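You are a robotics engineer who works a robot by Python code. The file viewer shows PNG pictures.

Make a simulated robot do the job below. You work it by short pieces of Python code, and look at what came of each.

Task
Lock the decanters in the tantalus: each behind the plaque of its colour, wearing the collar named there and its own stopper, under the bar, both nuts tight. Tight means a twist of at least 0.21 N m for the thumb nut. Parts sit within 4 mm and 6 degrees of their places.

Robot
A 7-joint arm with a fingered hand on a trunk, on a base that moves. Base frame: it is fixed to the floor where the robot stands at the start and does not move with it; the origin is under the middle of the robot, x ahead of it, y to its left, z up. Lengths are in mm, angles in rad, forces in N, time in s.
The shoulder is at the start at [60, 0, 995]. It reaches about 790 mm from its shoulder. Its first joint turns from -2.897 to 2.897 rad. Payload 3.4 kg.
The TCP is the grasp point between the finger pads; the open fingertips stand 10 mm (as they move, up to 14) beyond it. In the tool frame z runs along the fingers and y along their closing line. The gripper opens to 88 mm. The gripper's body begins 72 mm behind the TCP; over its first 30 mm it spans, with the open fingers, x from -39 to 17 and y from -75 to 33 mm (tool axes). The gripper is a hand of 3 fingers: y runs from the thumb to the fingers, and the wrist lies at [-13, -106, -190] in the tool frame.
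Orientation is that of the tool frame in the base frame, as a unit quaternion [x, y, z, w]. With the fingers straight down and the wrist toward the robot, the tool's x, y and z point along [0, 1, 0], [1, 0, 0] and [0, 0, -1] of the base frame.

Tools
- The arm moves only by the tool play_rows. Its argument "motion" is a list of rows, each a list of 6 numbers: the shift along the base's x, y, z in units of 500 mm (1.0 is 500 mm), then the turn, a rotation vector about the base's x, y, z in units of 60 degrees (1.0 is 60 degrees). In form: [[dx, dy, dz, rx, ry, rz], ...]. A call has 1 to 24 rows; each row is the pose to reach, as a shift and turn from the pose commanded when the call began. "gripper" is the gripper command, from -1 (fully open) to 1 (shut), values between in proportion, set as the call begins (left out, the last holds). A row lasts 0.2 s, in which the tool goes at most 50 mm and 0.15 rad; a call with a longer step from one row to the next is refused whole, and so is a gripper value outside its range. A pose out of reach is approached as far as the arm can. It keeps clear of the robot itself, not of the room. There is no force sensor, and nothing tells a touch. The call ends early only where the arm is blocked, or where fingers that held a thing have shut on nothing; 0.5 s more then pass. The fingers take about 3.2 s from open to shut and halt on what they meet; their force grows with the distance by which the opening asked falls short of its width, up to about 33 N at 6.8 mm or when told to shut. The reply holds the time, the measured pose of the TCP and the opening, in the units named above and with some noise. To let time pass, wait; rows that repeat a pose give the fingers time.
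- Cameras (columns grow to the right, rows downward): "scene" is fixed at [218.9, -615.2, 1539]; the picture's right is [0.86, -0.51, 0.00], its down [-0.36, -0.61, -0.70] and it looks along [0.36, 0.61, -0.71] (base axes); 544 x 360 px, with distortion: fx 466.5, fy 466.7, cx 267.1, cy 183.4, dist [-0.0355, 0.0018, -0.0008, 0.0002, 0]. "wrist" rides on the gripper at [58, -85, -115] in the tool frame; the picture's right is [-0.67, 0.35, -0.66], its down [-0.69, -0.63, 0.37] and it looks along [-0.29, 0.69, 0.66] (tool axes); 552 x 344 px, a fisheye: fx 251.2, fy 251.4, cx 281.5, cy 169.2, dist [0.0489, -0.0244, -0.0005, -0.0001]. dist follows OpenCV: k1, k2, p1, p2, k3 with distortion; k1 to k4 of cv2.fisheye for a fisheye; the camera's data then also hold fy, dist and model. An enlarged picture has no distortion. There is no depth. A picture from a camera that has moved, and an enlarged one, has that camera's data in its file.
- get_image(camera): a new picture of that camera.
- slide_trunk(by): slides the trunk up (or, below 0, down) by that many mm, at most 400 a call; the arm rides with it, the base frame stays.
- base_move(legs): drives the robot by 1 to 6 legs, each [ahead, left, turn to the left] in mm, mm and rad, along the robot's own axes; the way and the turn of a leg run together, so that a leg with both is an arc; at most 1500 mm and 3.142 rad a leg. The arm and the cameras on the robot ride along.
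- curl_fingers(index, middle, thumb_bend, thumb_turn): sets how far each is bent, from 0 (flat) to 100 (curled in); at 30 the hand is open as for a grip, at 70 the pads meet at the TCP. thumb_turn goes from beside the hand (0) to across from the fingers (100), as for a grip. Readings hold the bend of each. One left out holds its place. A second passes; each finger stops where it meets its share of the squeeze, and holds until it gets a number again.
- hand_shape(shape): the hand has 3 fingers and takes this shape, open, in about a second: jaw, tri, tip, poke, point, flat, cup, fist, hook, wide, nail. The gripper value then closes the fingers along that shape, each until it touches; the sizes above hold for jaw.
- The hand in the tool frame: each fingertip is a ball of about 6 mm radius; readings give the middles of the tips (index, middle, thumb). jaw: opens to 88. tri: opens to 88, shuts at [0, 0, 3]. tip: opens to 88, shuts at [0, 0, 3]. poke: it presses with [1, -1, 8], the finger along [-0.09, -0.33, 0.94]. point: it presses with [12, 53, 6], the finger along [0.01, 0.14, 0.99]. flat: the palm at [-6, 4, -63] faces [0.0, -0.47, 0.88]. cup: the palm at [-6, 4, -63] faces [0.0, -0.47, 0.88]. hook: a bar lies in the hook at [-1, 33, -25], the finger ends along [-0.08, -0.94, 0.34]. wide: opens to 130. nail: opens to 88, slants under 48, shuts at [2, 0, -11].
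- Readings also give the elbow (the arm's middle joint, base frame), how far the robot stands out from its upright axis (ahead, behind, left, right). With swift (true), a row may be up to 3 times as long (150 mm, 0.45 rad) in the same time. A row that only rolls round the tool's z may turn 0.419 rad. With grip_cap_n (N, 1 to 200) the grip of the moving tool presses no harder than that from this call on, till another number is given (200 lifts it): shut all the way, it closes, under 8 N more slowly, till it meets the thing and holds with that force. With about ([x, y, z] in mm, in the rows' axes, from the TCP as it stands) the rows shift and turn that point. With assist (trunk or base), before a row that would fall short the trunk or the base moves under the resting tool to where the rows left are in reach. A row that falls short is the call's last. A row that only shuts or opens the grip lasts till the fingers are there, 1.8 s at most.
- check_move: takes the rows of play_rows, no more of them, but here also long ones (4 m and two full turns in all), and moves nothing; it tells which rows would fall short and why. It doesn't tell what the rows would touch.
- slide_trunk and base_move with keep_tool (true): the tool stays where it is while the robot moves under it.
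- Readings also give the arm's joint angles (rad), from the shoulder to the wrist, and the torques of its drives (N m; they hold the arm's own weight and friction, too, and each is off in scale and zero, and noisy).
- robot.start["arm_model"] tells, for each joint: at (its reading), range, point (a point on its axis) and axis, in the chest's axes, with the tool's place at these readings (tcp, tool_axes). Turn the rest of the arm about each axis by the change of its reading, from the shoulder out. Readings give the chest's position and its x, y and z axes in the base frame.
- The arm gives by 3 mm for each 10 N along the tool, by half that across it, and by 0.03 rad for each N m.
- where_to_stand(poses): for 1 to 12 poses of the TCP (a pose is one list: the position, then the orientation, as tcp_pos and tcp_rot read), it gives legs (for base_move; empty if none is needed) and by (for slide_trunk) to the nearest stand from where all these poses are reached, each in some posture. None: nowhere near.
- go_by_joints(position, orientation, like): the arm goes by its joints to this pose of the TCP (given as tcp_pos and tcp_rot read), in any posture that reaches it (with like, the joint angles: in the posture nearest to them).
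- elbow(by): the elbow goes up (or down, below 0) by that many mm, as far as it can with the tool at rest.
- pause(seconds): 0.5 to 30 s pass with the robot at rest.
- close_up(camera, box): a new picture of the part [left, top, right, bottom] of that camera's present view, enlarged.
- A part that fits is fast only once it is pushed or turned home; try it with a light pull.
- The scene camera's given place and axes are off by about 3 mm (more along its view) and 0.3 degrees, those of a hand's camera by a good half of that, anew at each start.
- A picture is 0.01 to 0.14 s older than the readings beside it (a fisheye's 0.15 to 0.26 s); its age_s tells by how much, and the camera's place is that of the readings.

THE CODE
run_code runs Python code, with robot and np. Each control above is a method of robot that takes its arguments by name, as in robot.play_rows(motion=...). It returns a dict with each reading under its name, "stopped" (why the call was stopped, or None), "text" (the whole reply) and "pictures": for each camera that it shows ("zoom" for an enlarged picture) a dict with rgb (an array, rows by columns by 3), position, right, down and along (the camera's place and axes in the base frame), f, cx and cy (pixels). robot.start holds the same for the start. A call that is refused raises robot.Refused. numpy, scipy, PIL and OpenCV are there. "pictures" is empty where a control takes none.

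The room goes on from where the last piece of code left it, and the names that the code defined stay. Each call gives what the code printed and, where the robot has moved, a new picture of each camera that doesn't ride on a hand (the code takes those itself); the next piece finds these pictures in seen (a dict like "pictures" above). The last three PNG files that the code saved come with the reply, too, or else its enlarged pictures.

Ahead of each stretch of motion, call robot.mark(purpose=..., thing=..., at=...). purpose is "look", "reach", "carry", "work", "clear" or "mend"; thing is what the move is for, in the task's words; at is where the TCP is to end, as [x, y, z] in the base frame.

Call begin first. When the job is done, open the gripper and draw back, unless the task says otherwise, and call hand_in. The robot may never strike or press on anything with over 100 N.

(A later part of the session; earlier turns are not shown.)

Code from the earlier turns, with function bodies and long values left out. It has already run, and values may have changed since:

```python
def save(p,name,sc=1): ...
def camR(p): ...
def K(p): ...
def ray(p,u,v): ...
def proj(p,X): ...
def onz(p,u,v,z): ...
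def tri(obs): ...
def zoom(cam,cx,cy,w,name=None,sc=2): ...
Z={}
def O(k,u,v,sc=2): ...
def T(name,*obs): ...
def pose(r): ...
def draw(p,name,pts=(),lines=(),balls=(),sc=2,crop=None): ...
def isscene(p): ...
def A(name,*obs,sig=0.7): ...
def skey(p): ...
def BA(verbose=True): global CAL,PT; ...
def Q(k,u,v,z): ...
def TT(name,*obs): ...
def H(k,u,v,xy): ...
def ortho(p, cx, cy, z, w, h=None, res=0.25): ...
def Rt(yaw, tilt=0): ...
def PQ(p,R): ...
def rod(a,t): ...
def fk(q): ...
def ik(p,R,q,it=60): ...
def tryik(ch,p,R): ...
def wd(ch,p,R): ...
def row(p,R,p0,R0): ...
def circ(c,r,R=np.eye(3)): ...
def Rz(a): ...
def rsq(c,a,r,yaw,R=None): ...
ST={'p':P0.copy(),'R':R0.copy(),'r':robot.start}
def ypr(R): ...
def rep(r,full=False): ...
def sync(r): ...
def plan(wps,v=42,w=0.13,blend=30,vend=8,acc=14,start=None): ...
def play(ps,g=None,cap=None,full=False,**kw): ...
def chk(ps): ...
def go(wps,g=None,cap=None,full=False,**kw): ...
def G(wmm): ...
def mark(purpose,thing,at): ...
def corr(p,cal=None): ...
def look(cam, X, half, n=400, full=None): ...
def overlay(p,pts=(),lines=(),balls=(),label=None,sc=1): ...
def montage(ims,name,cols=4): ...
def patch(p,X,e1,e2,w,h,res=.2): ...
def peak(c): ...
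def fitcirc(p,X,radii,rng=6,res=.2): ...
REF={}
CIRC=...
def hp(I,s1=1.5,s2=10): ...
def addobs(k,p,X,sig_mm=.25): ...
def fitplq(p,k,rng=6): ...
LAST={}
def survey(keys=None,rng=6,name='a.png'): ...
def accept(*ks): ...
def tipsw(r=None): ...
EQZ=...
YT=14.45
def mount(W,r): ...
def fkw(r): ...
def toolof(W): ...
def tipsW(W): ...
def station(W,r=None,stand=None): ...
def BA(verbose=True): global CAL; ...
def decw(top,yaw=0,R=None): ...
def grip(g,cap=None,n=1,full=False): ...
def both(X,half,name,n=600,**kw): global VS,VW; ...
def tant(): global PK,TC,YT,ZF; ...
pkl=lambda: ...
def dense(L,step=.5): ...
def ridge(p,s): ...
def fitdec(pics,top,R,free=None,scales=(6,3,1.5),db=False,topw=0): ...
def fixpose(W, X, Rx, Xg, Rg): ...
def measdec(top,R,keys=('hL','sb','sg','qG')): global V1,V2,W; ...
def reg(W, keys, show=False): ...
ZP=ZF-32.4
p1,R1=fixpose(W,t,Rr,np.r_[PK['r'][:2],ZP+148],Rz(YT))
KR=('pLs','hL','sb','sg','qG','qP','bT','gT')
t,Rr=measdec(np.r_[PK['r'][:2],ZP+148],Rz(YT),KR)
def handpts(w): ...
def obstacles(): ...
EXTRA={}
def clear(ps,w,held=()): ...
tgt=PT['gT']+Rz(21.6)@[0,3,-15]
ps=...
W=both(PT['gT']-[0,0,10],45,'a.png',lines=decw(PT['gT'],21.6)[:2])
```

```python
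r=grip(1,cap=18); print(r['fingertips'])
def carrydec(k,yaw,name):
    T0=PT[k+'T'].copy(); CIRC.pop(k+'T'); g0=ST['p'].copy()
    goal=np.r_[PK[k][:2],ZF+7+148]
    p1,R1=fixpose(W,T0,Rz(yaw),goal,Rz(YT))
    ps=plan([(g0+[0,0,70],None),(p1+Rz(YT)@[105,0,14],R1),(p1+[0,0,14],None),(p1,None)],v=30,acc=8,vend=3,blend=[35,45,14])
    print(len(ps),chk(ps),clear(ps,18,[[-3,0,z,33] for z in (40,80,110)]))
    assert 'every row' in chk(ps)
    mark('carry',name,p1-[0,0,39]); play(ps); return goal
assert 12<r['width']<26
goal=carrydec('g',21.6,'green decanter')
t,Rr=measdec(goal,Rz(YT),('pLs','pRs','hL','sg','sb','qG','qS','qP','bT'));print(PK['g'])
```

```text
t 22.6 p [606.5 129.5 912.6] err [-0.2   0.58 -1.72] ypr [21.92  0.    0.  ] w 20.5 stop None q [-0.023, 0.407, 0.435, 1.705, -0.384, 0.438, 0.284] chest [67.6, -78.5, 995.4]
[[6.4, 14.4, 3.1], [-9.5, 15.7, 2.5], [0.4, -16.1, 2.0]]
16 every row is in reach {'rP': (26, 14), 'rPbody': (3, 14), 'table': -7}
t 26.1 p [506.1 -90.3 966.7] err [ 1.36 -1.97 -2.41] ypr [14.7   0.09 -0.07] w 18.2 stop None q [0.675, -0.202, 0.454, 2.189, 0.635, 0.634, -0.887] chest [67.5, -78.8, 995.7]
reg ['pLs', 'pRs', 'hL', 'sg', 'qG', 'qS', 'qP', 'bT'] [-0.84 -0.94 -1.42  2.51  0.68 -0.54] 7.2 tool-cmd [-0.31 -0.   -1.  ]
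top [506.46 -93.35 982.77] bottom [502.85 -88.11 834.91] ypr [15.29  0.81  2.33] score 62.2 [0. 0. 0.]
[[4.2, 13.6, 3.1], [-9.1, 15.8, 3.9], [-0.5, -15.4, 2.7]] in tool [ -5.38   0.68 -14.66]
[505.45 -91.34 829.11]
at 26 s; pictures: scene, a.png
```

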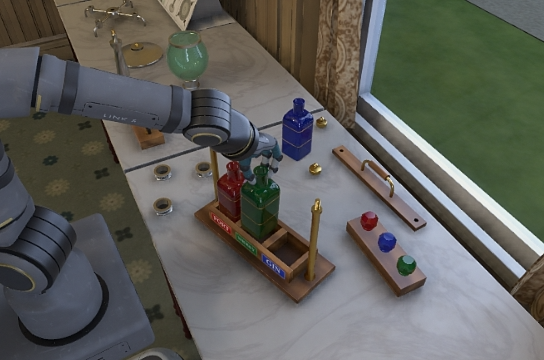

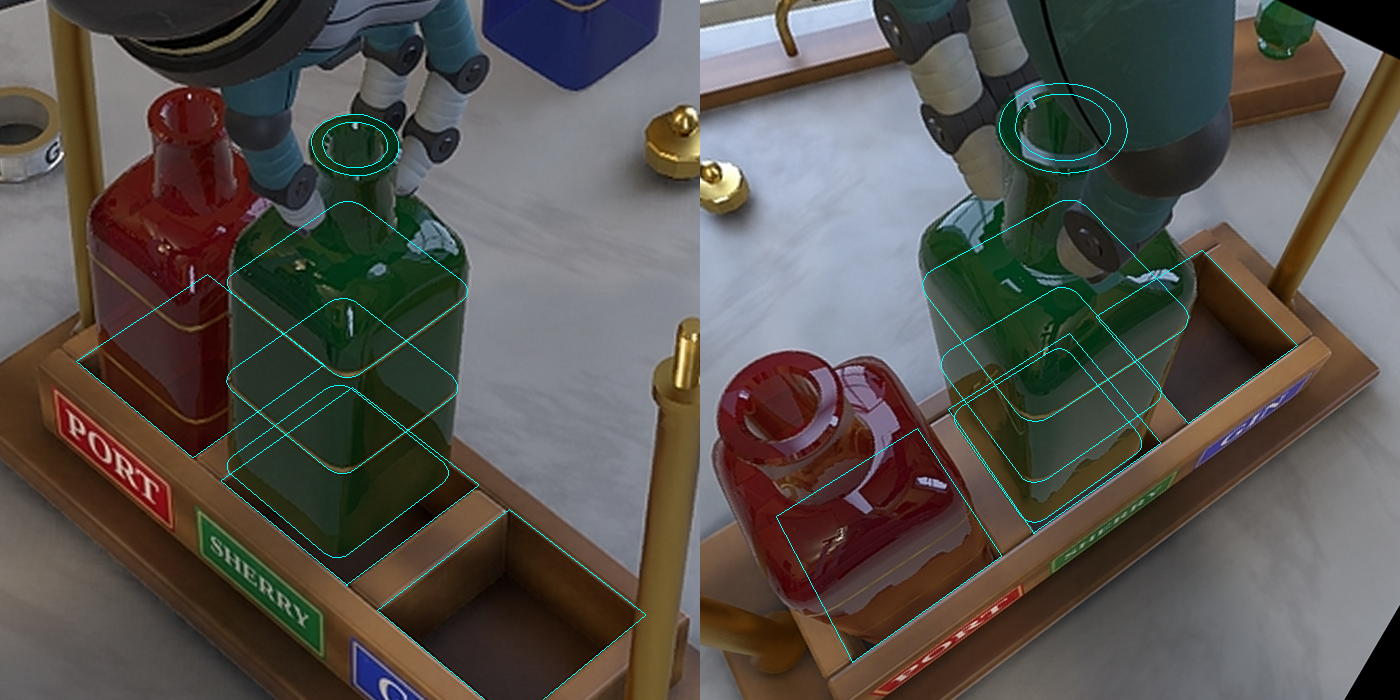

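```python
KG=('pLs','pRs','hL','sg','sb','qG','qS','qP','bT')
t,Rr=measdec(t,Rr,KG)
p1,R1=fixpose(W,t,Rr,np.r_[PK['g'][:2],ZF+3+148],Rz(YT))
play(plan([(p1,R1)],v=10,w=.03,acc=10,vend=10))
t,Rr=measdec(np.r_[PK['g'][:2],ZF+3+148],Rz(YT),KG);print(PK['g'])
b=t-148*Rr[:,2]
if np.linalg.norm((b-PK['g'])[:2])<2.5:
    p1,R1=fixpose(W,t,Rr,np.r_[PK['g'][:2],ZF+1+148],Rz(YT))
    play([(p1-[0,0,d],R1) for d in (0,2,6,13,21,28,32,33.9)])
    t,Rr=measdec(np.r_[PK['g'][:2],ZP+148],Rz(YT),KG);print(ST['r']['joint torques'])
```

```text
reg ['pLs', 'pRs', 'hL', 'sg', 'qG', 'qS', 'qP', 'bT'] [-0.81 -0.98 -1.46  2.4   0.65 -0.5 ] 7.0 tool-cmd [-0.32  0.01 -0.95]
top [506.46 -93.21 982.58] bottom [502.91 -88.05 834.71] ypr [15.14  0.8   2.29] score 64.2 [0. 0. 0.]
[[4.2, 13.6, 3.1], [-9.1, 15.8, 3.9], [-0.5, -15.4, 2.7]] in tool [ -5.25   0.73 -14.42]
t 26.9 p [503.3 -87.2 964.6] err [-0.81 -0.25 -1.83] ypr [14.24 -0.77 -2.3 ] w 18.3 stop None q [0.668, -0.23, 0.469, 2.22, 0.627, 0.585, -0.869] chest [67.4, -78.8, 995.7]
reg ['pLs', 'pRs', 'hL', 'sg', 'qG', 'qS', 'qP', 'bT'] [ 1.07 -0.05  0.15  1.56 -4.41  1.93] 8.9 tool-cmd [ 0.32  0.2  -1.37]
top [505.4  -90.72 980.92] bottom [505.03 -89.12 832.93] ypr [14.68 -0.02  0.63] score 60.7 [0. 0. 0.]
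[[4.2, 13.6, 3.1], [-9.1, 15.8, 3.9], [-0.5, -15.4, 2.7]] in tool [ -4.59   0.16 -15.72]
[505.45 -91.34 829.11]
t 28.8 p [504.5 -88.4 929.8] err [ 0.29 -0.65  0.12] ypr [14.33 -0.78 -2.88] w 18.8 stop None q [0.632, -0.168, 0.457, 2.293, 0.681, 0.45, -0.958] chest [67.4, -78.8, 995.8]
reg ['pLs', 'hL', 'sg', 'qG', 'qS', 'qP', 'bT'] [ 0.22 -1.01 -1.12  0.71  0.09 -1.08] 3.5 tool-cmd [-0.12 -0.07  0.85]
top [506.14 -92.23 945.7 ] bottom [503.13 -90.94 797.74] ypr [14.08  1.01  0.77] score 36.0 [0. 0. 0.]
[[4.2, 13.6, 3.1], [-8.7, 15.6, 2.5], [-0.5, -15.4, 2.7]] in tool [ -5.52   1.12 -14.9 ]
[-0.35, -3.56, -1.07, -4.63, 0.26, -0.26, 0.05]
at 29 s; pictures: scene, a.png
```

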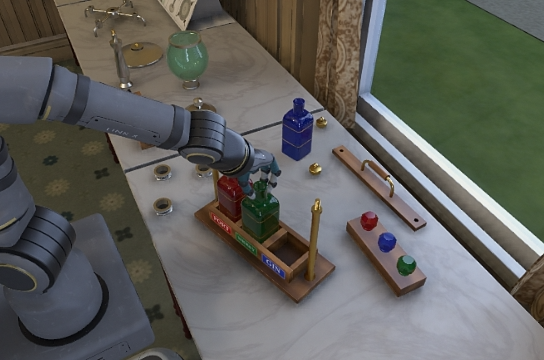

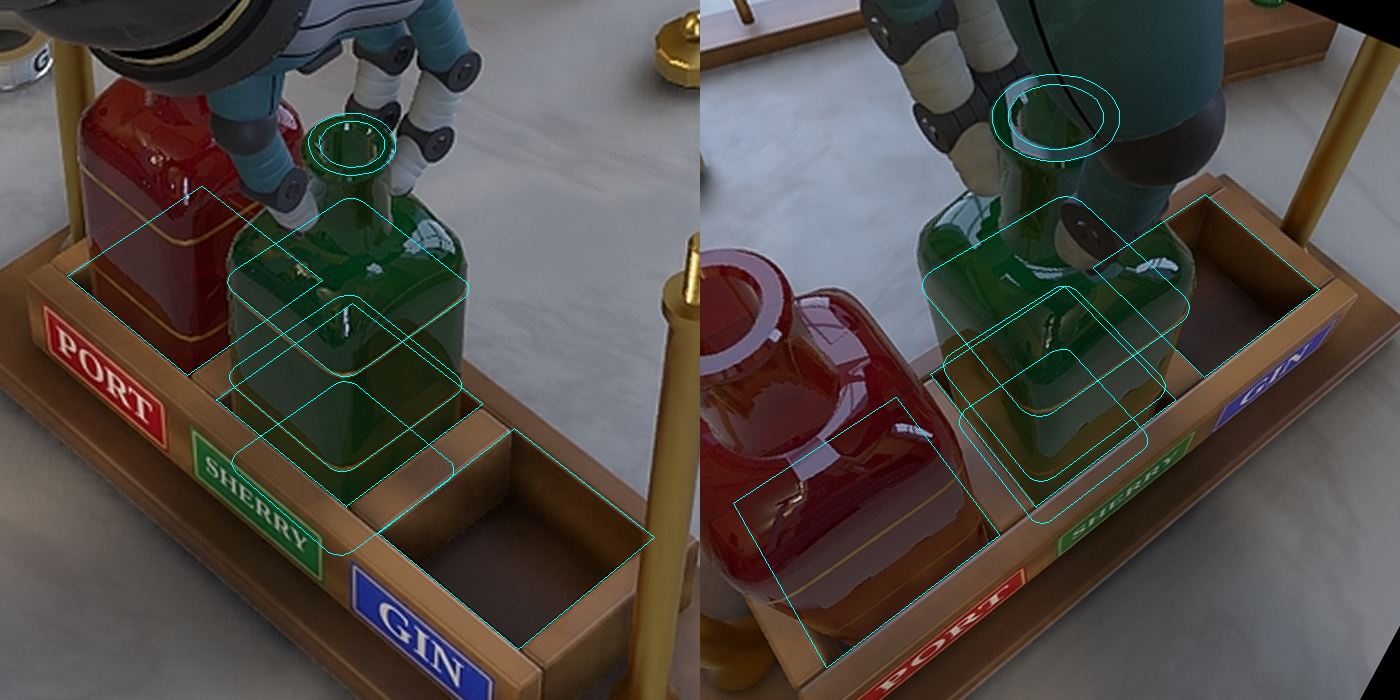

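```python
PT['gP']=np.r_[PK['g'][:2],ZP+148]; CIRC['gP']=CIRC['rP']
mark('clear','green decanter',ST['p']+[0,0,50])
grip(G(46))
tgt=PT['bT']+Rz(15.8)@[0,4,-14]
ps=plan([(ST['p']+[0,-2,55],Rt(15)),(tgt+[0,0,65],Rt(15.8)),(tgt,None)],blend=[22,25],v=36,acc=10,vend=4);print(len(ps),chk(ps),clear(ps,46))
mark('reach','blue decanter',tgt); play(ps)
W=both(PT['bT']-[0,0,10],45,'b.png',lines=decw(PT['bT'],15.8)[:2]); reg(W,('bT','hL','hR','sr','sb'))
d=toolof(W)[1].T@(PT['bT']-toolof(W)[0]);print(d,ST['r']['fingertips'])
for k in ('rP','gP'):
    p=look('scene',PT[k]-[0,0,60],90,600); fitdec([p],PT[k],Rz(YT),free=[0,1,5],scales=(3,1.5))
Z['n1w']=look('wrist',PT['n1']-[0,0,10],30,400,W);Z['n2w']=look('wrist',[832,162,795],30,400,W)
Z['n1s']=look('scene',PT['n1']-[0,0,10],30,400);Z['n2s']=look('scene',[832,162,795],30,400)
montage([overlay(Z[k]) for k in ('n1w','n1s','n2w','n2s') if Z[k] is not None],'c.png',2)
```

```text
t 30.3 p [503.8 -88.2 929.3] err [-0.41 -0.45 -0.38] ypr [14.24 -0.69 -2.94] w 44.9 stop None q [0.63, -0.166, 0.459, 2.295, 0.681, 0.447, -0.956] chest [67.2, -78.8, 995.7]
15 every row is in reach {'bT': (7, 12), 'bTbody': (12, 14), 'gP': (7, 1), 'gPbody': (13, 0), 'table': 125}
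t 33.6 p [720.9 111.8 912.2] err [ 0.74 -2.28 -3.12] ypr [16.01  0.16  0.02] w 44.6 stop None q [-0.059, 0.827, 0.429, 1.056, -0.473, 0.688, 0.248] chest [68.5, -77.4, 995.5]
reg [] [0. 0. 0. 0. 0. 0.] 0.0 tool-cmd [ 0.94 -1.78 -3.25]
[ -2.03  -0.41 -17.25] [[5.4, 29.3, 3.1], [-9.3, 29.3, 3.5], [-0.6, -29.7, 1.8]]
top [488.03 -20.48 944.71] bottom [488.03 -20.48 796.71] ypr [13.92  0.    0.  ] score 35.5 [0. 0. 0.]
top [504.52 -90.4  944.71] bottom [504.52 -90.4  796.71] ypr [13.5  0.   0. ] score 33.8 [0. 0. 0.]
at 34 s; pictures: scene, b.png, c.png
```

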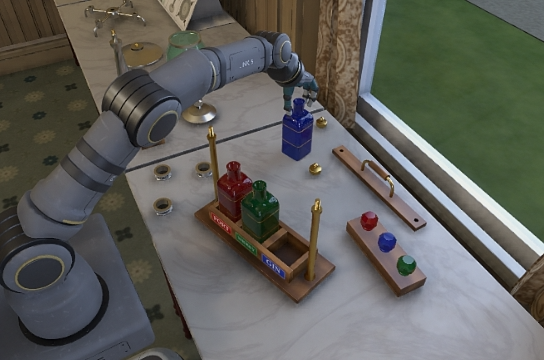

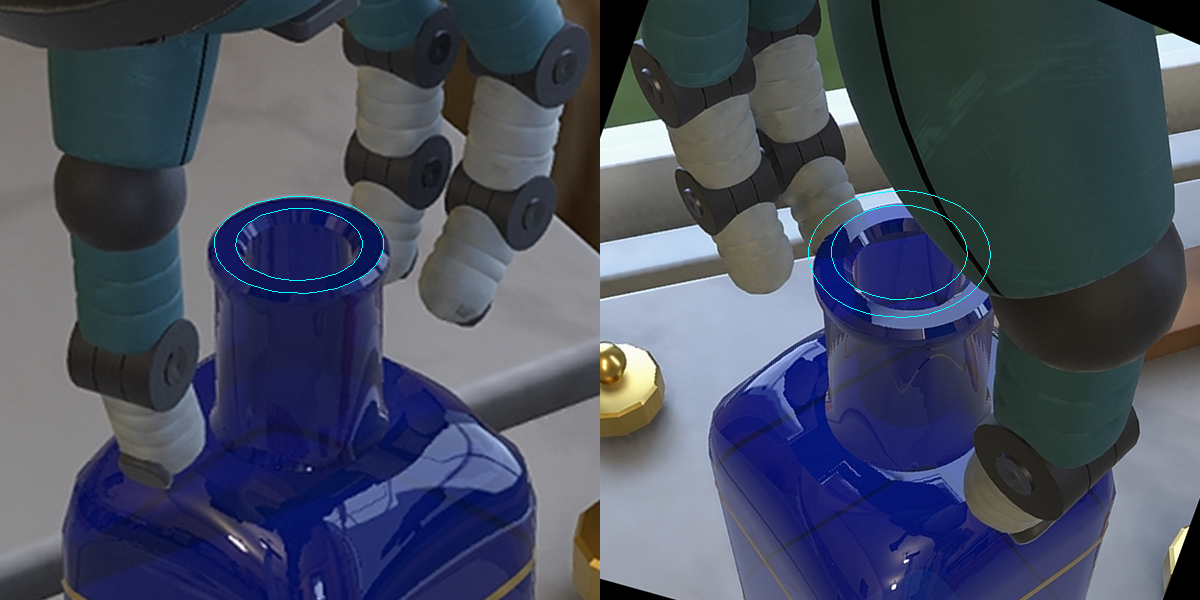

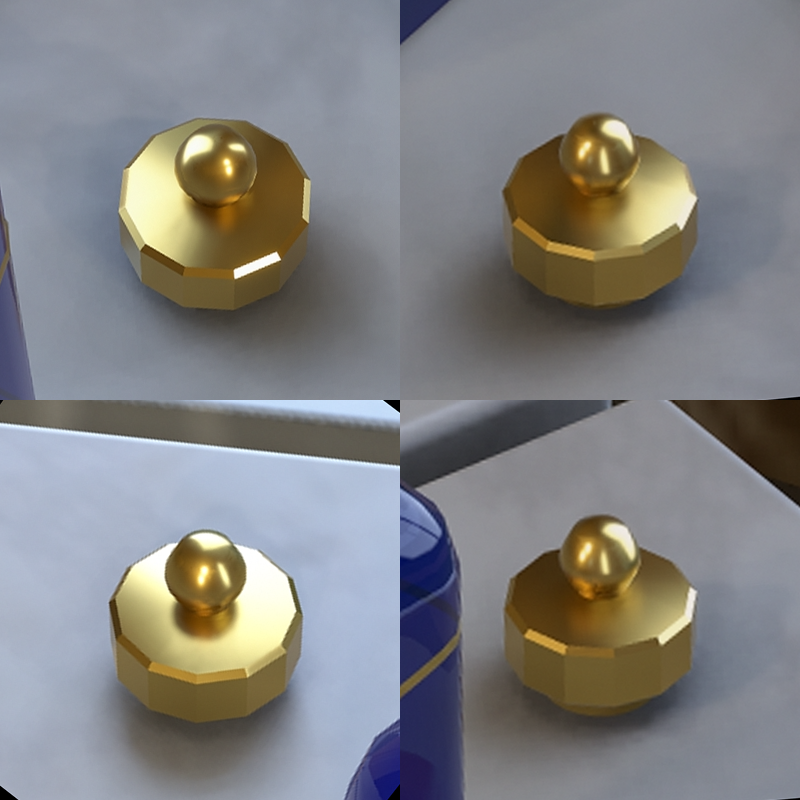

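```python
import time
PT['rP'][:2]=[488.03,-20.48];PT['gP'][:2]=[504.52,-90.4]
W=both(PT['bT']-[0,0,10],45,'b.png',lines=decw(PT['bT'],15.8)[:2]); reg(W,('bT','hL','hR','sr','sb'))
d=toolof(W)[1].T@(PT['bT']-toolof(W)[0]);print(d)
Z['n1w']=look('wrist',PT['n1']-[0,0,10],30,400,W);Z['n2w']=look('wrist',[832,162,795],30,400,W)
montage([overlay(Z[k]) for k in ('n1w','n1s','n2w','n2s') if Z[k] is not None],'c.png',2)
assert -6<d[0]<-1 and abs(d[1])<2.5
r=grip(1,cap=18); print(r['fingertips']); assert 12<r['width']<26
goal=carrydec('b',15.8,'blue decanter'); time.sleep(.6)
KB=('pRs','hL','hR','sg','sb','sr','qG','qS','gP')
t,Rr=measdec(goal,Rz(YT),KB);print(PK['b'])
```

```text
reg [] [0. 0. 0. 0. 0. 0.] 0.0 tool-cmd [ 0.94 -1.78 -3.25]
[ -2.03  -0.41 -17.25]
t 35.6 p [720.7 111.8 912.5] err [ 0.54 -2.28 -2.82] ypr [16.01  0.16  0.02] w 19.5 stop None q [-0.059, 0.826, 0.429, 1.056, -0.473, 0.686, 0.248] chest [68.4, -77.3, 995.5]
[[6.0, 13.8, 3.1], [-9.1, 15.1, 4.3], [0.5, -17.1, 2.3]]
18 every row is in reach {'postR': (15, 17), 'gP': (27, 17), 'gPbody': (4, 17), 'table': -6}
t 39.8 p [ 523.4 -161.6  969. ] err [ 0.34 -2.42 -1.11] ypr [15.11  0.32  0.04] w 17.1 stop None q [1.22, -0.054, 0.806, 2.032, 0.656, 0.726, -1.072] chest [68.2, -77.8, 995.1]
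reg ['pRs', 'hL', 'gP'] [-0.2   0.65 -1.15  1.32 -0.47 -0.64] 4.2 tool-cmd [-0.8  -2.32 -0.73]
top [ 524.05 -165.9   984.88] bottom [ 520.38 -162.77  836.96] ypr [13.67  1.09  1.51] score 72.4 [0. 0. 0.]
[[3.6, 13.2, 3.2], [-10.2, 14.7, 4.1], [-0.3, -16.6, 2.7]] in tool [ -4.71   0.52 -15.52]
[ 524.1  -163.03  829.11]
at 40 s; pictures: scene, b.png, c.png, a.png
```

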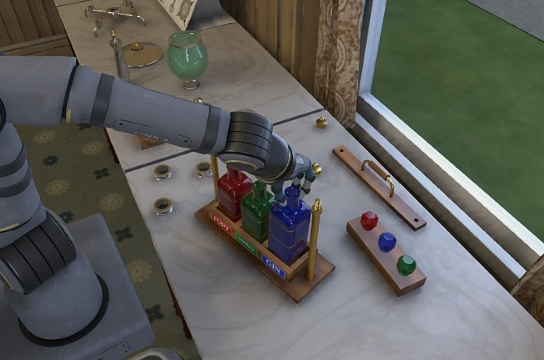

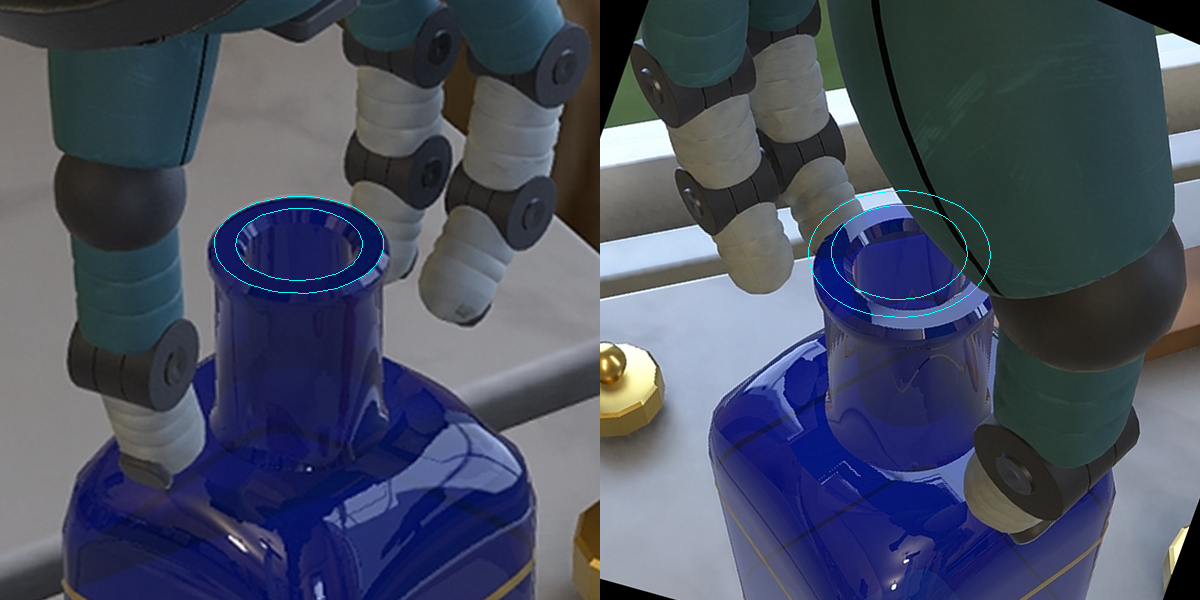

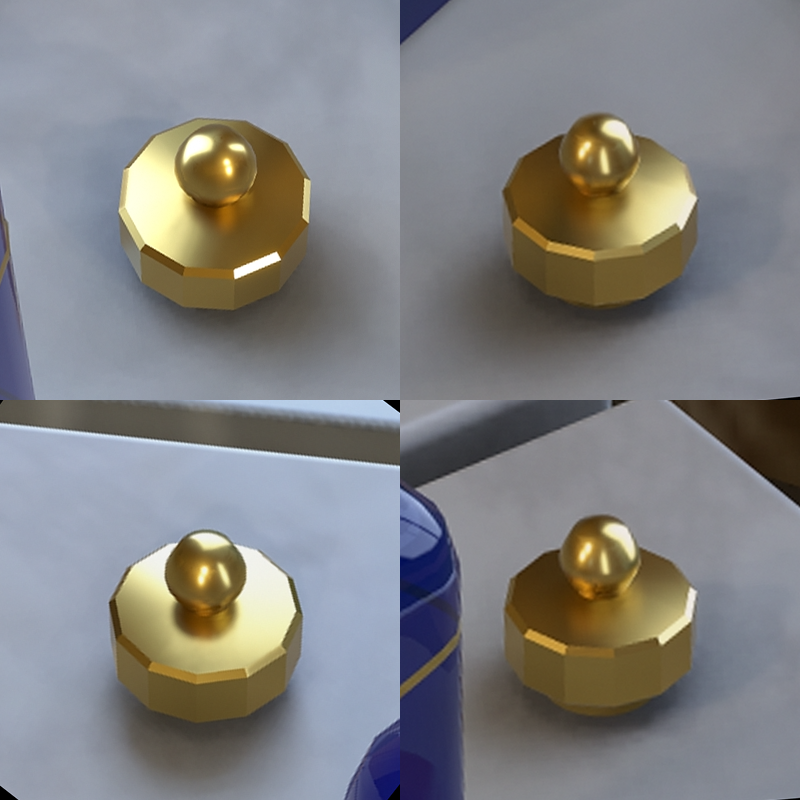

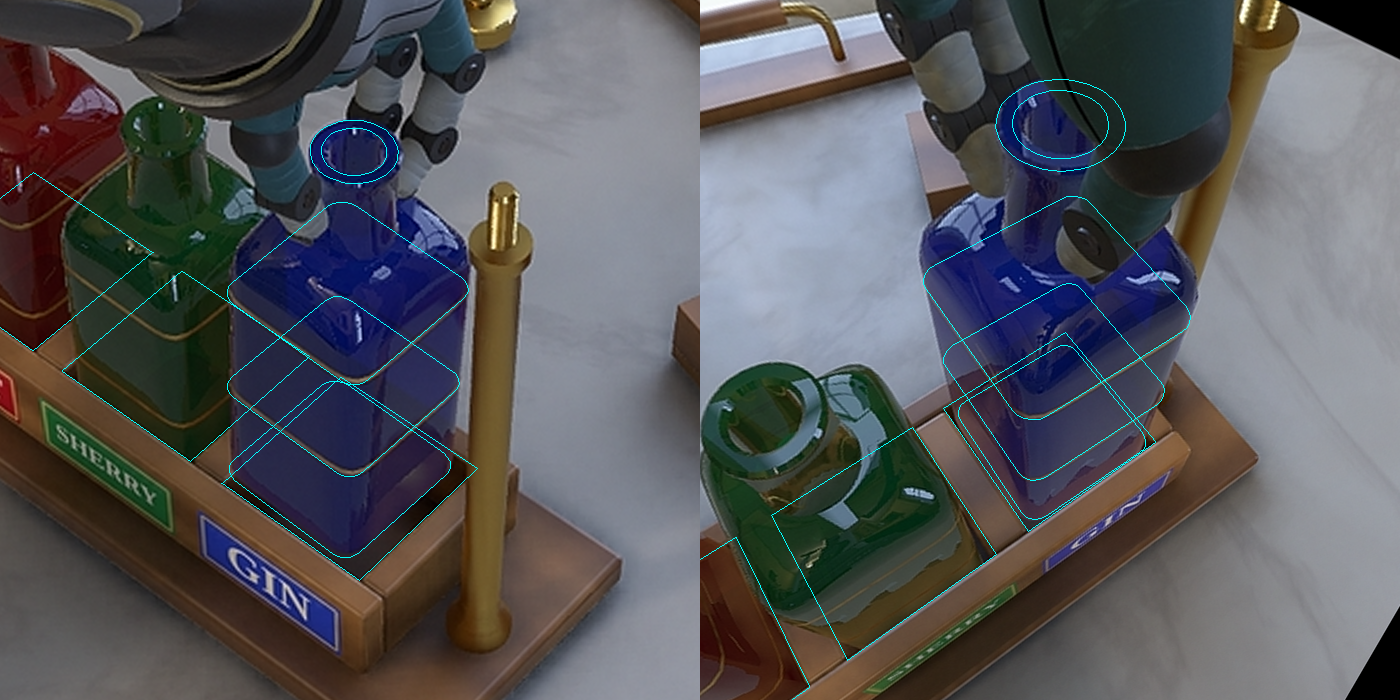

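```python
p1,R1=fixpose(W,t,Rr,np.r_[PK['b'][:2],ZF+3+148],Rz(YT))
play(plan([(p1,R1)],v=10,w=.03,acc=10,vend=10))
t,Rr=measdec(np.r_[PK['b'][:2],ZF+3+148],Rz(YT),KB);print(PK['b'])
b=t-148*Rr[:,2]
if np.linalg.norm((b-PK['b'])[:2])<2.5:
    p1,R1=fixpose(W,t,Rr,np.r_[PK['b'][:2],ZF+1+148],Rz(YT))
    play([(p1-[0,0,d],R1) for d in (0,2,6,13,21,28,32,34.2)])
    t,Rr=measdec(np.r_[PK['b'][:2],ZP+148],Rz(YT),KB);print(ST['r']['joint torques'])
```

```text
t 40.7 p [ 523.7 -160.2  964.4] err [ 0.27 -3.55 -0.8 ] ypr [15.7  -1.18 -1.55] w 16.7 stop None q [1.208, -0.079, 0.798, 2.073, 0.721, 0.686, -1.148] chest [68.1, -77.7, 995.1]
reg ['pRs', 'hL', 'qG', 'gP'] [-0.99 -0.38 -0.45  0.18 -1.3  -0.2 ] 3.3 tool-cmd [-0.37 -1.97 -0.61]
top [ 524.55 -163.29  980.02] bottom [ 524.56 -161.46  832.03] ypr [15.89 -0.2   0.68] score 76.9 [0. 0. 0.]
[[3.6, 13.2, 3.2], [-10.2, 14.7, 4.1], [-1.3, -15.3, 2.4]] in tool [ -5.3    0.49 -15.29]
[ 524.1  -163.03  829.11]
t 42.7 p [ 522.7 -157.   928.9] err [-0.39 -0.45 -0.13] ypr [14.56 -0.81 -1.98] w 17.5 stop None q [1.178, -0.01, 0.81, 2.147, 0.724, 0.543, -1.178] chest [66.9, -78.5, 995.2]
reg ['hL', 'qG', 'qS', 'gP'] [-0.09 -0.02 -0.53  1.61  0.43 -0.19] 1.4 tool-cmd [-0.61  0.28 -0.72]
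top [ 523.54 -160.46  945.35] bottom [ 524.02 -162.12  797.36] ypr [14.86 -0.01 -0.67] score 73.3 [0. 0. 0.]
[[5.3, 13.5, 3.2], [-9.3, 15.3, 2.6], [-1.3, -15.3, 2.4]] in tool [ -4.88   0.26 -16.89]
[-0.47, -3.16, 0.28, -3.46, 0.13, 0.15, 0.12]
at 43 s; pictures: scene, a.png
```

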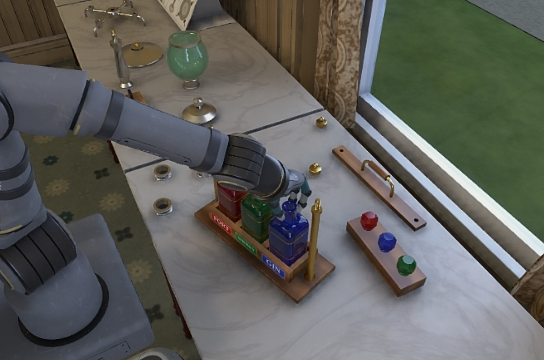

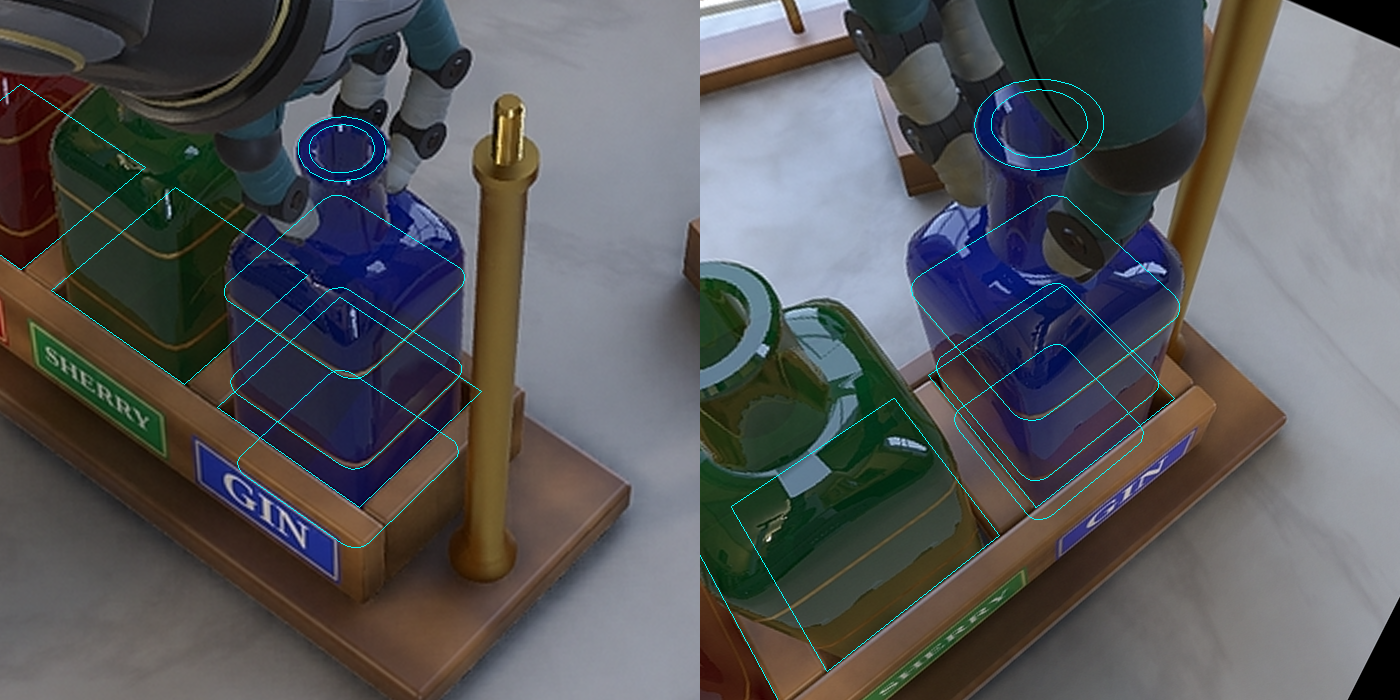

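```python
PT['bP']=np.r_[524.0,-162.1,ZP+148]; CIRC['bP']=CIRC['rP']
mark('clear','blue decanter',ST['p']+[0,0,50])
grip(G(58))
tgt=PT['cG']+Rz(14)@[0,3,30]
ps=plan([(ST['p']+[0,0,60],Rt(14)),([570,40,995],Rt(14)),(np.r_[tgt[:2],955],Rt(14)),(tgt,None)],blend=[22,70,60],v=40,acc=12,vend=5);print(len(ps),chk(ps),clear(ps,58))
```

```text
t 44.3 p [ 522.6 -156.9  927.6] err [-0.49 -0.35 -1.43] ypr [14.81 -0.83 -1.82] w 57.0 stop None q [1.178, -0.007, 0.81, 2.147, 0.724, 0.539, -1.178] chest [66.9, -78.4, 995.0]
16 every row is in reach {'postL': (16, 8), 'postR': (26, 0), 'bP': (13, 0), 'bPbody': (13, 0), 'table': 34}
at 44 s; pictures: scene
```

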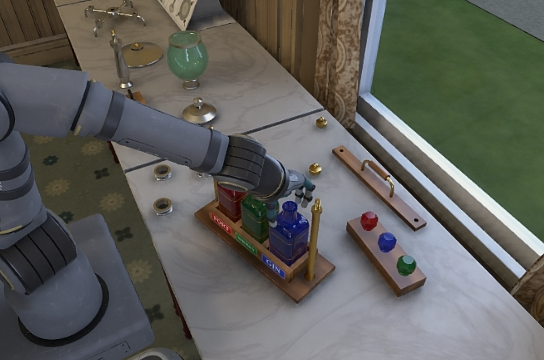

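```python
ps=plan([(ST['p']+[0,0,60],Rt(14)),([580,55,1000],Rt(14)),(np.r_[tgt[:2],965],Rt(14)),(tgt,None)],blend=[22,70,60],v=40,acc=12,vend=5);print(len(ps),chk(ps),clear(ps,58))
mark('reach','GIN collar',tgt-[0,0,32]); play(ps)
W=survey(['cG','pLs','rP','gP','bP','hL','hR','sr','cS'],name='b.png');station(W)
for k in ('rP','gP','bP'):
    REF[k]=look('scene',PT[k],30,300); X,s=fitcirc(REF[k],PT[k],CIRC[k],3); print(k,X,s); LAST[k+'s']=(REF[k],X)
montage([overlay(REF[k],lines=[circ(LAST[k+'s'][1],r) for r in CIRC[k]]) for k in ('rP','gP','bP')],'c.png')
```

```text
17 every row is in reach {'postL': (29, 8), 'postR': (26, 0), 'bP': (13, 0), 'bPbody': (13, 0), 'table': 34}
t 48.4 p [494.5 161.6 822.5] err [ 0.79 -0.36 -2.2 ] ypr [14.38  0.11 -0.23] w 57.3 stop None q [0.086, 0.426, 0.796, 2.152, -1.546, 0.489, 1.691] chest [67.1, -77.5, 996.4]
cG [-0.9  -0.34  0.  ] 4.61
rP [3.59 4.67 0.  ] 0.17
hL [2.97 3.2  0.  ] 0.67
hR [3.01 0.93 0.  ] 0.41
sr [2.16 2.76 0.  ] 0.15
rP [488.35 -20.29 944.71] 3.2103517055511475
gP [504.85 -90.11 944.71] 3.178217887878418
bP [ 524.73 -161.06  944.71] 3.0998551845550537
at 48 s; pictures: scene, b.png, c.png
```

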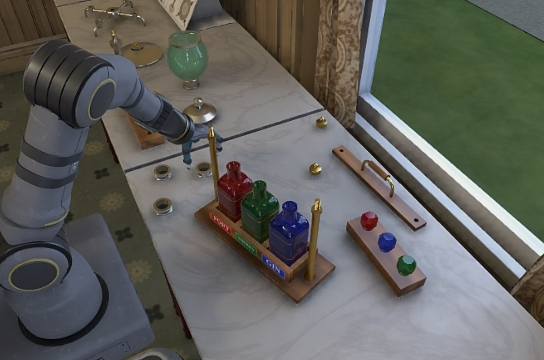

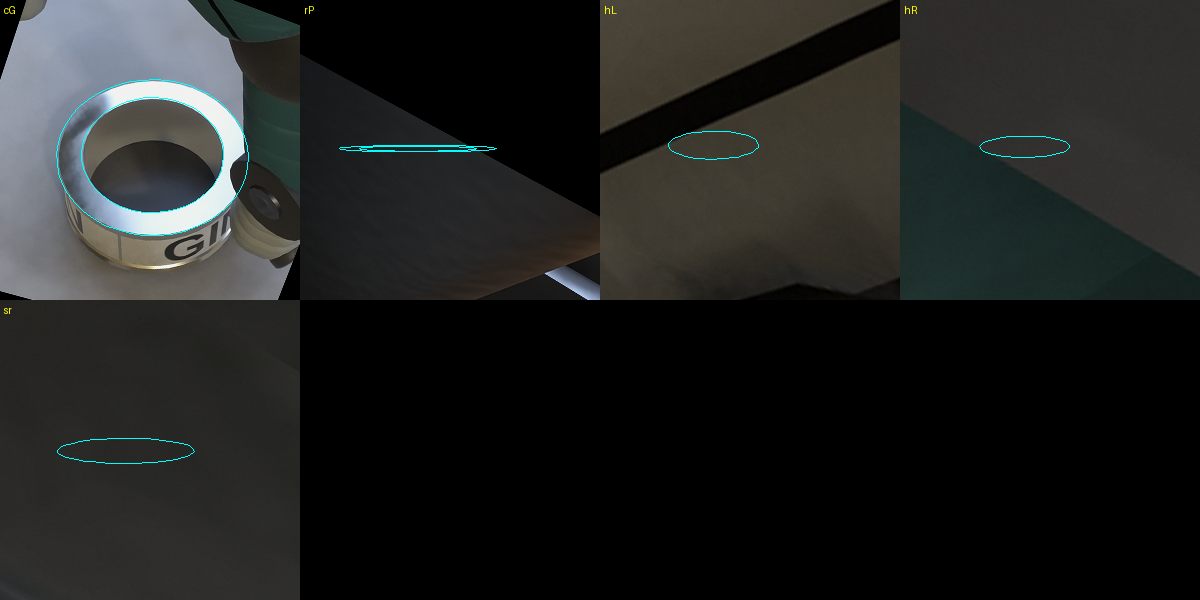

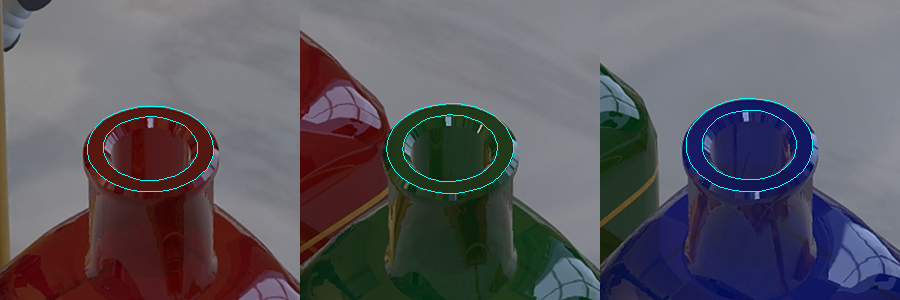

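```python
accept('cG')
for k in ('rP','gP','bP'):
    addobs(k,*LAST[k+'s']); PT[k]=onz(corr(REF[k]),*proj(corr(REF[k]),LAST[k+'s'][1])[0],945.2)
EQZ.append(['rP','gP','bP'])
BA(['cG','cS','cP','pL','pR']); ZT=780.4
print(H(LAST['cG'][0],153,270,PT['cG'][:2]-19.3*(lambda v:v/np.linalg.norm(v))(PT['cG'][:2]-W['position'][:2])))
e=toolof(W)[0]-ST['p'];print(e)
tgt=PT['cG']+Rz(14)@[0,3.5,-2]-e
play(plan([(tgt,None)],v=15,acc=8,vend=3))
r=grip(1,cap=10);print(r['fingertips'])
def measring(X,radii,keys,extra=(),half=38,name='a.png',rng=5):
    global W
    W=both(X-[0,0,8],half,name); 
    if keys: reg(W,keys)
    for it in range(2):
        ob=[]
        for p in (VS,VW):
            Y,s=fitcirc(p,X,radii,rng if it==0 else 2); ob.append((corr(p),*proj(corr(p),Y)[0])); 
            if it: print('  score',round(s,2),end='')
        X,res=tri(ob)
    print(' ring',X,res,'in tool',toolof(W)[1].T@(X-toolof(W)[0]))
    montage([overlay(p,lines=[circ(X,r) for r in radii]+list(extra)) for p in (VS,VW)],name); return X
CRAD=[14.55,19.55]
Xc=measring(PT['cG'],CRAD,())
```

```text
cost 20.4 n 131
scene [-3.58 -2.12  5.4   6.6  -3.96 -0.57] [1.48 1.26 1.47 1.45 1.76 1.79]
wrist [ 0.99 -0.81  4.14  0.    2.76  0.66] [0.43 0.42 0.76 1.68 1.68 1.39]
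stands [-1.89  0.72 -0.03  0.   -0.   -0.  ] [1.04 1.13 1.6  0.01 0.01 0.01]
cG [494.47 158.88 794.95] [0.83 0.68 1.04] maxerr 0.9
cP [406.19 199.32 794.95] [0.97 1.11 1.06] maxerr 1.1
cS [367.07  97.14 794.95] [0.83 0.89 1.06] maxerr 1.0
pL [ 472.76   34.45 1005.28] [0.69 0.64 0.69] maxerr 0.3
pR [ 538.21 -217.18 1005.24] [0.74 0.62 0.7 ] maxerr 0.1
(np.float64(829.0825808367451), np.float64(12.614821978618123))
[-0.34 -0.45 -2.69]
t 49.7 p [493.3 161.7 794.5] err [-0.67 -1.02 -1.14] ypr [14.22  0.11 -0.23] w 57.3 stop None q [0.033, 0.517, 0.742, 2.149, -1.731, 0.511, 1.852] chest [67.1, -77.5, 996.4]
t 51.5 p [493.1 161.8 794.5] err [-0.87 -0.92 -1.14] ypr [14.22  0.02 -0.16] w 31.3 stop None q [0.033, 0.515, 0.742, 2.149, -1.731, 0.511, 1.852] chest [67.1, -77.5, 996.4]
[[4.7, 19.3, 3.4], [-9.0, 21.4, 2.9], [0.3, -22.4, 1.9]]
  score 2.47  score 2.63 ring [493.76 157.66 796.07] [0.1, 0.1] in tool [-4.54 -1.42 -1.48]
at 52 s; pictures: scene, a.png
```

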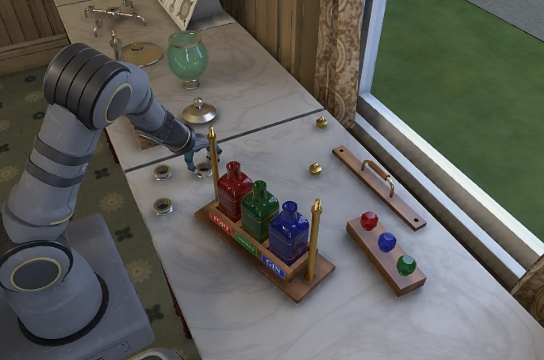

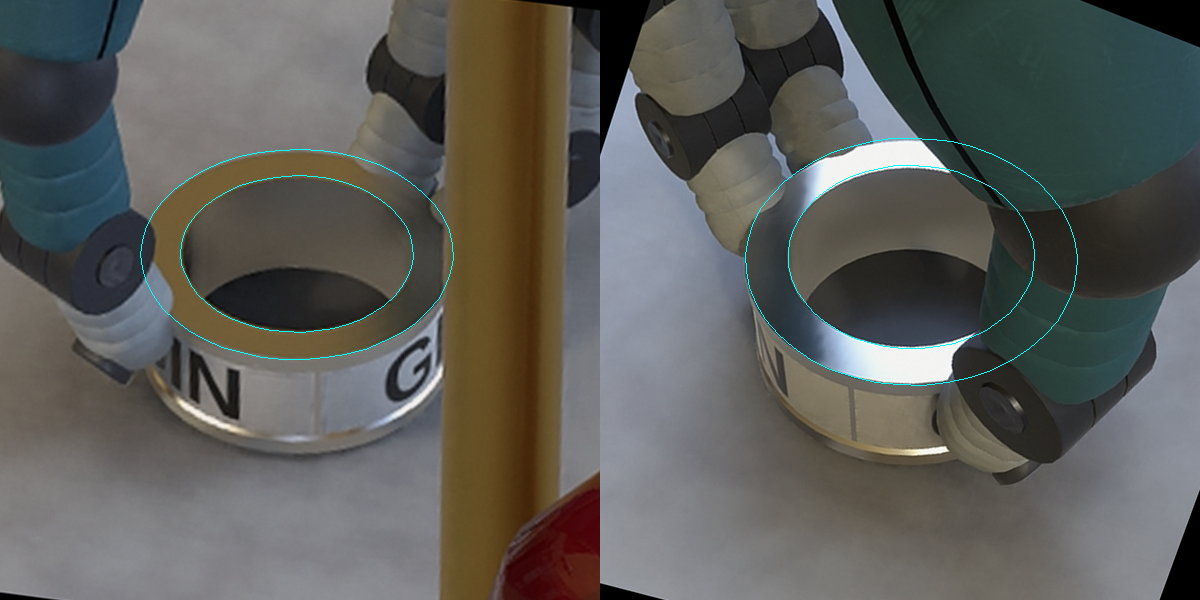

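```python
CIRC.pop('cG')
goal=PT['bP']+[0,0,21]
p1,R1=fixpose(W,Xc,np.eye(3),goal,np.eye(3)); p0=ST['p']
ps=plan([(p0+[0,0,175],None),([580,55,1000],None),(p1+[0,0,32],None),(p1,None)],blend=[60,70,22],v=40,acc=12,vend=3);print(len(ps),chk(ps),clear(ps,32,[[-4,0,6,21]]))
mark('carry','GIN collar',p1-[0,0,37]); play(ps)
KB=('pRs','hL','hR','sg','sb','sr','qG','qS','gP')
Xc=measring(goal,CRAD,KB,extra=[circ(PT['bP'],12.6),circ(PT['bP'],9.4)]);print(Xc-PT['bP'],ST['r']['fingertips'])
```

```text
17 every row is in reach {'postR': (28, 15), 'bP': (-6, 16), 'bPbody': (30, 16), 'table': -9}
t 56.1 p [ 525.9 -158.4  963.7] err [ 1.21 -2.03 -2.07] ypr [14.22  0.02 -0.16] w 28.9 stop None q [1.141, -0.044, 0.754, 2.049, 0.644, 0.681, -1.047] chest [67.0, -78.0, 996.3]
reg ['pRs', 'hL', 'gP'] [-0.92  0.2  -0.2   0.34 -1.04 -1.24] 2.6 tool-cmd [ 0.54 -0.73 -2.67]
  score 2.83  score 3.31 ring [ 524.95 -162.41  963.99] [0.3, 0.3] in tool [-5.07 -1.57 -0.88]
[ 0.47 -0.97 18.79] [[4.7, 19.3, 3.4], [-9.0, 21.4, 2.9], [0.0, -23.7, 3.0]]
at 56 s; pictures: scene, a.png
```

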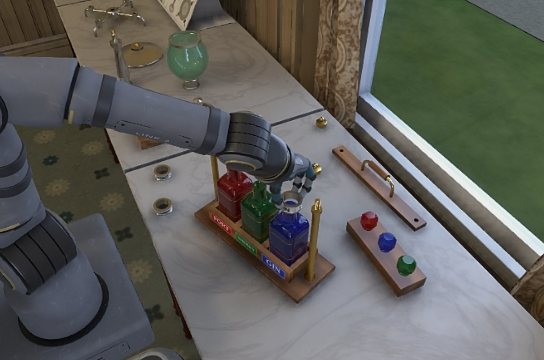

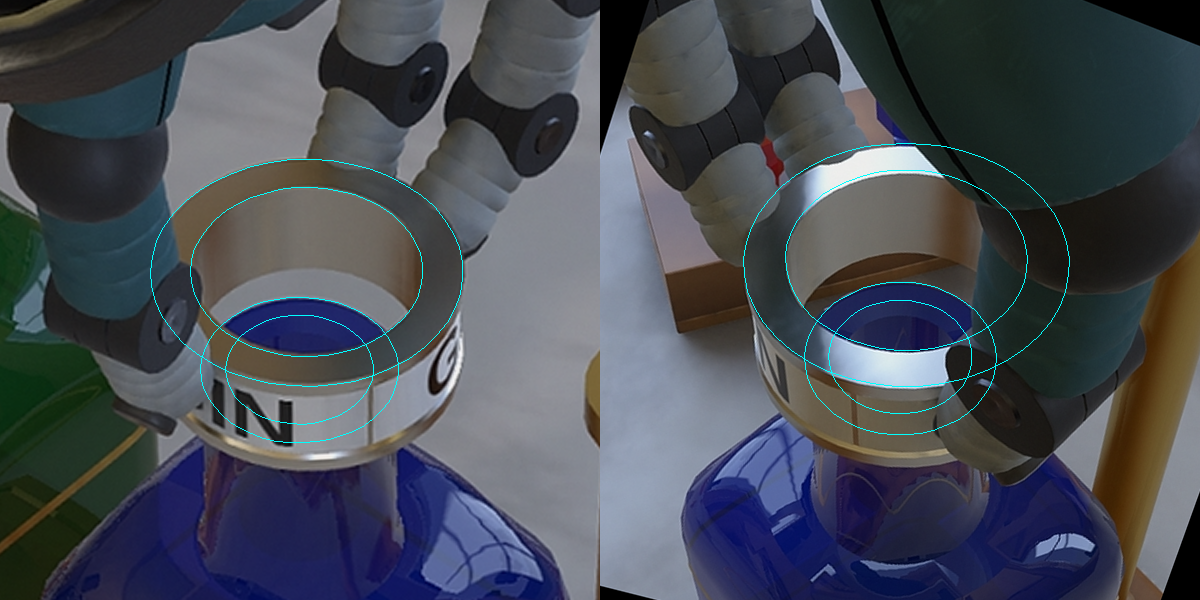

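```python
def nk(k): return [circ(PT[k],12.6),circ(PT[k],9.4)]
d=(PT['bP']-Xc)*[1,1,0]; p0=ST['p']
play([(p0+d-[0,0,1],ST['R']),(p0+d-[0,0,3],ST['R']),(p0+d-[0,0,6],ST['R'])])
Xc=measring(Xc+d-[0,0,6],CRAD,KB,extra=nk('bP'));print(Xc-PT['bP'],ST['r']['fingertips'])
```

```text
t 57.1 p [ 524.8 -156.3  958.9] err [ 0.59 -0.9  -0.87] ypr [14.22  0.02 -0.16] w 28.9 stop None q [1.138, -0.042, 0.754, 2.065, 0.654, 0.667, -1.059] chest [66.9, -77.9, 996.3]
reg ['pRs', 'hL', 'qG', 'qS', 'gP'] [-0.5  -0.04 -0.82  1.8   0.11 -0.46] 4.2 tool-cmd [ 0.37 -0.27 -0.47]
  score 2.76  score 3.63 ring [ 524.35 -160.96  959.3 ] [0.3, 0.3] in tool [-5.07 -1.53  0.01]
[-0.13  0.48 14.1 ] [[4.7, 19.3, 3.4], [-9.0, 21.4, 2.9], [0.0, -23.7, 3.0]]
at 57 s; pictures: scene, a.png
```

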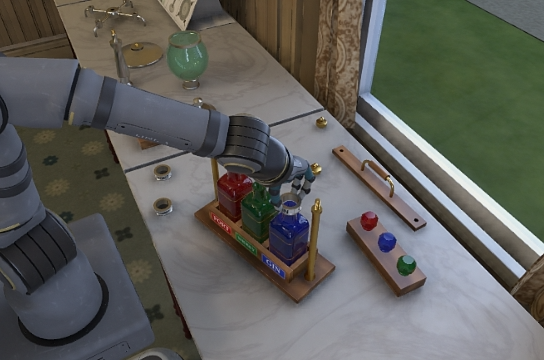

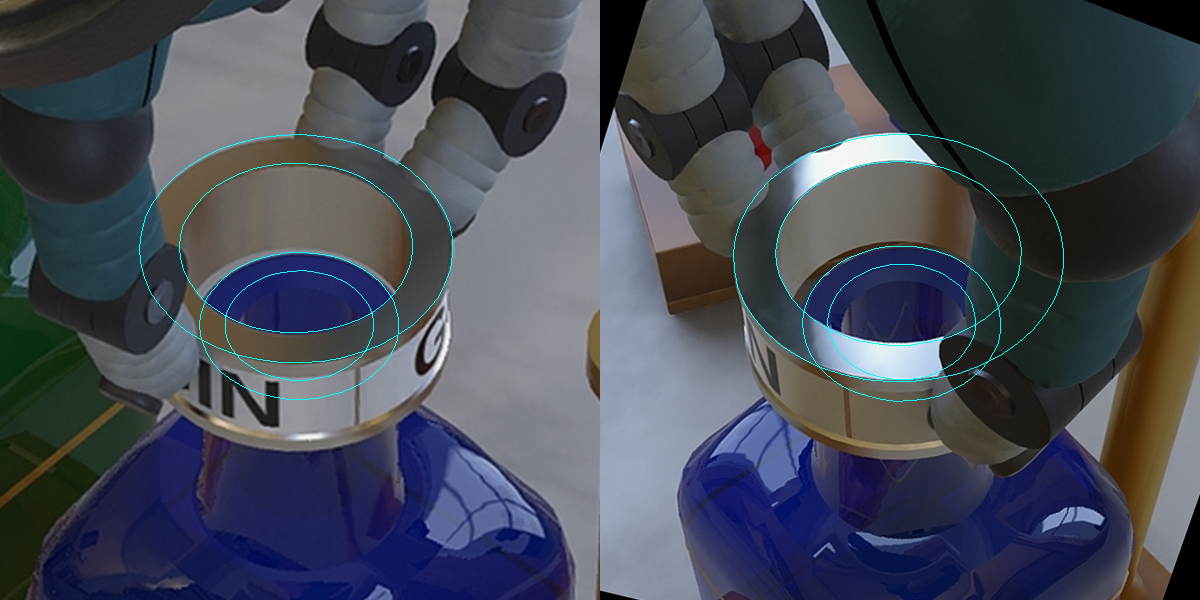

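```python
p0=ST['p']
play([(p0-[0,.4*min(1,dz/10),dz],ST['R']) for dz in (2,5,10,16,22,27,29.5)])
Xc=measring(Xc-[0,0,29.5],CRAD,KB,extra=nk('bP'));print(Xc-PT['bP'],ST['r']['fingertips'],ST['r']['joint torques'])
```

```text
t 59.0 p [ 524.7 -156.7  929.9] err [ 0.49 -0.9  -0.37] ypr [14.22  0.02 -0.16] w 28.9 stop None q [1.121, 0.017, 0.754, 2.117, 0.674, 0.567, -1.115] chest [67.0, -78.0, 996.3]
reg ['hL', 'gP'] [-1.25  0.34 -0.34  0.79 -0.49 -0.14] 1.7 tool-cmd [-0.64  0.51 -1.24]
  score 1.98  score 2.95 ring [ 523.86 -160.67  929.1 ] [0.2, 0.2] in tool [-5.29 -1.05 -0.07]
[ -0.62   0.76 -16.1 ] [[4.7, 19.3, 3.4], [-9.0, 21.4, 2.9], [0.2, -24.1, 3.2]] [-0.34, -3.18, 0.13, -4.31, 0.18, -0.11, 0.11]
at 59 s; pictures: scene, a.png
```

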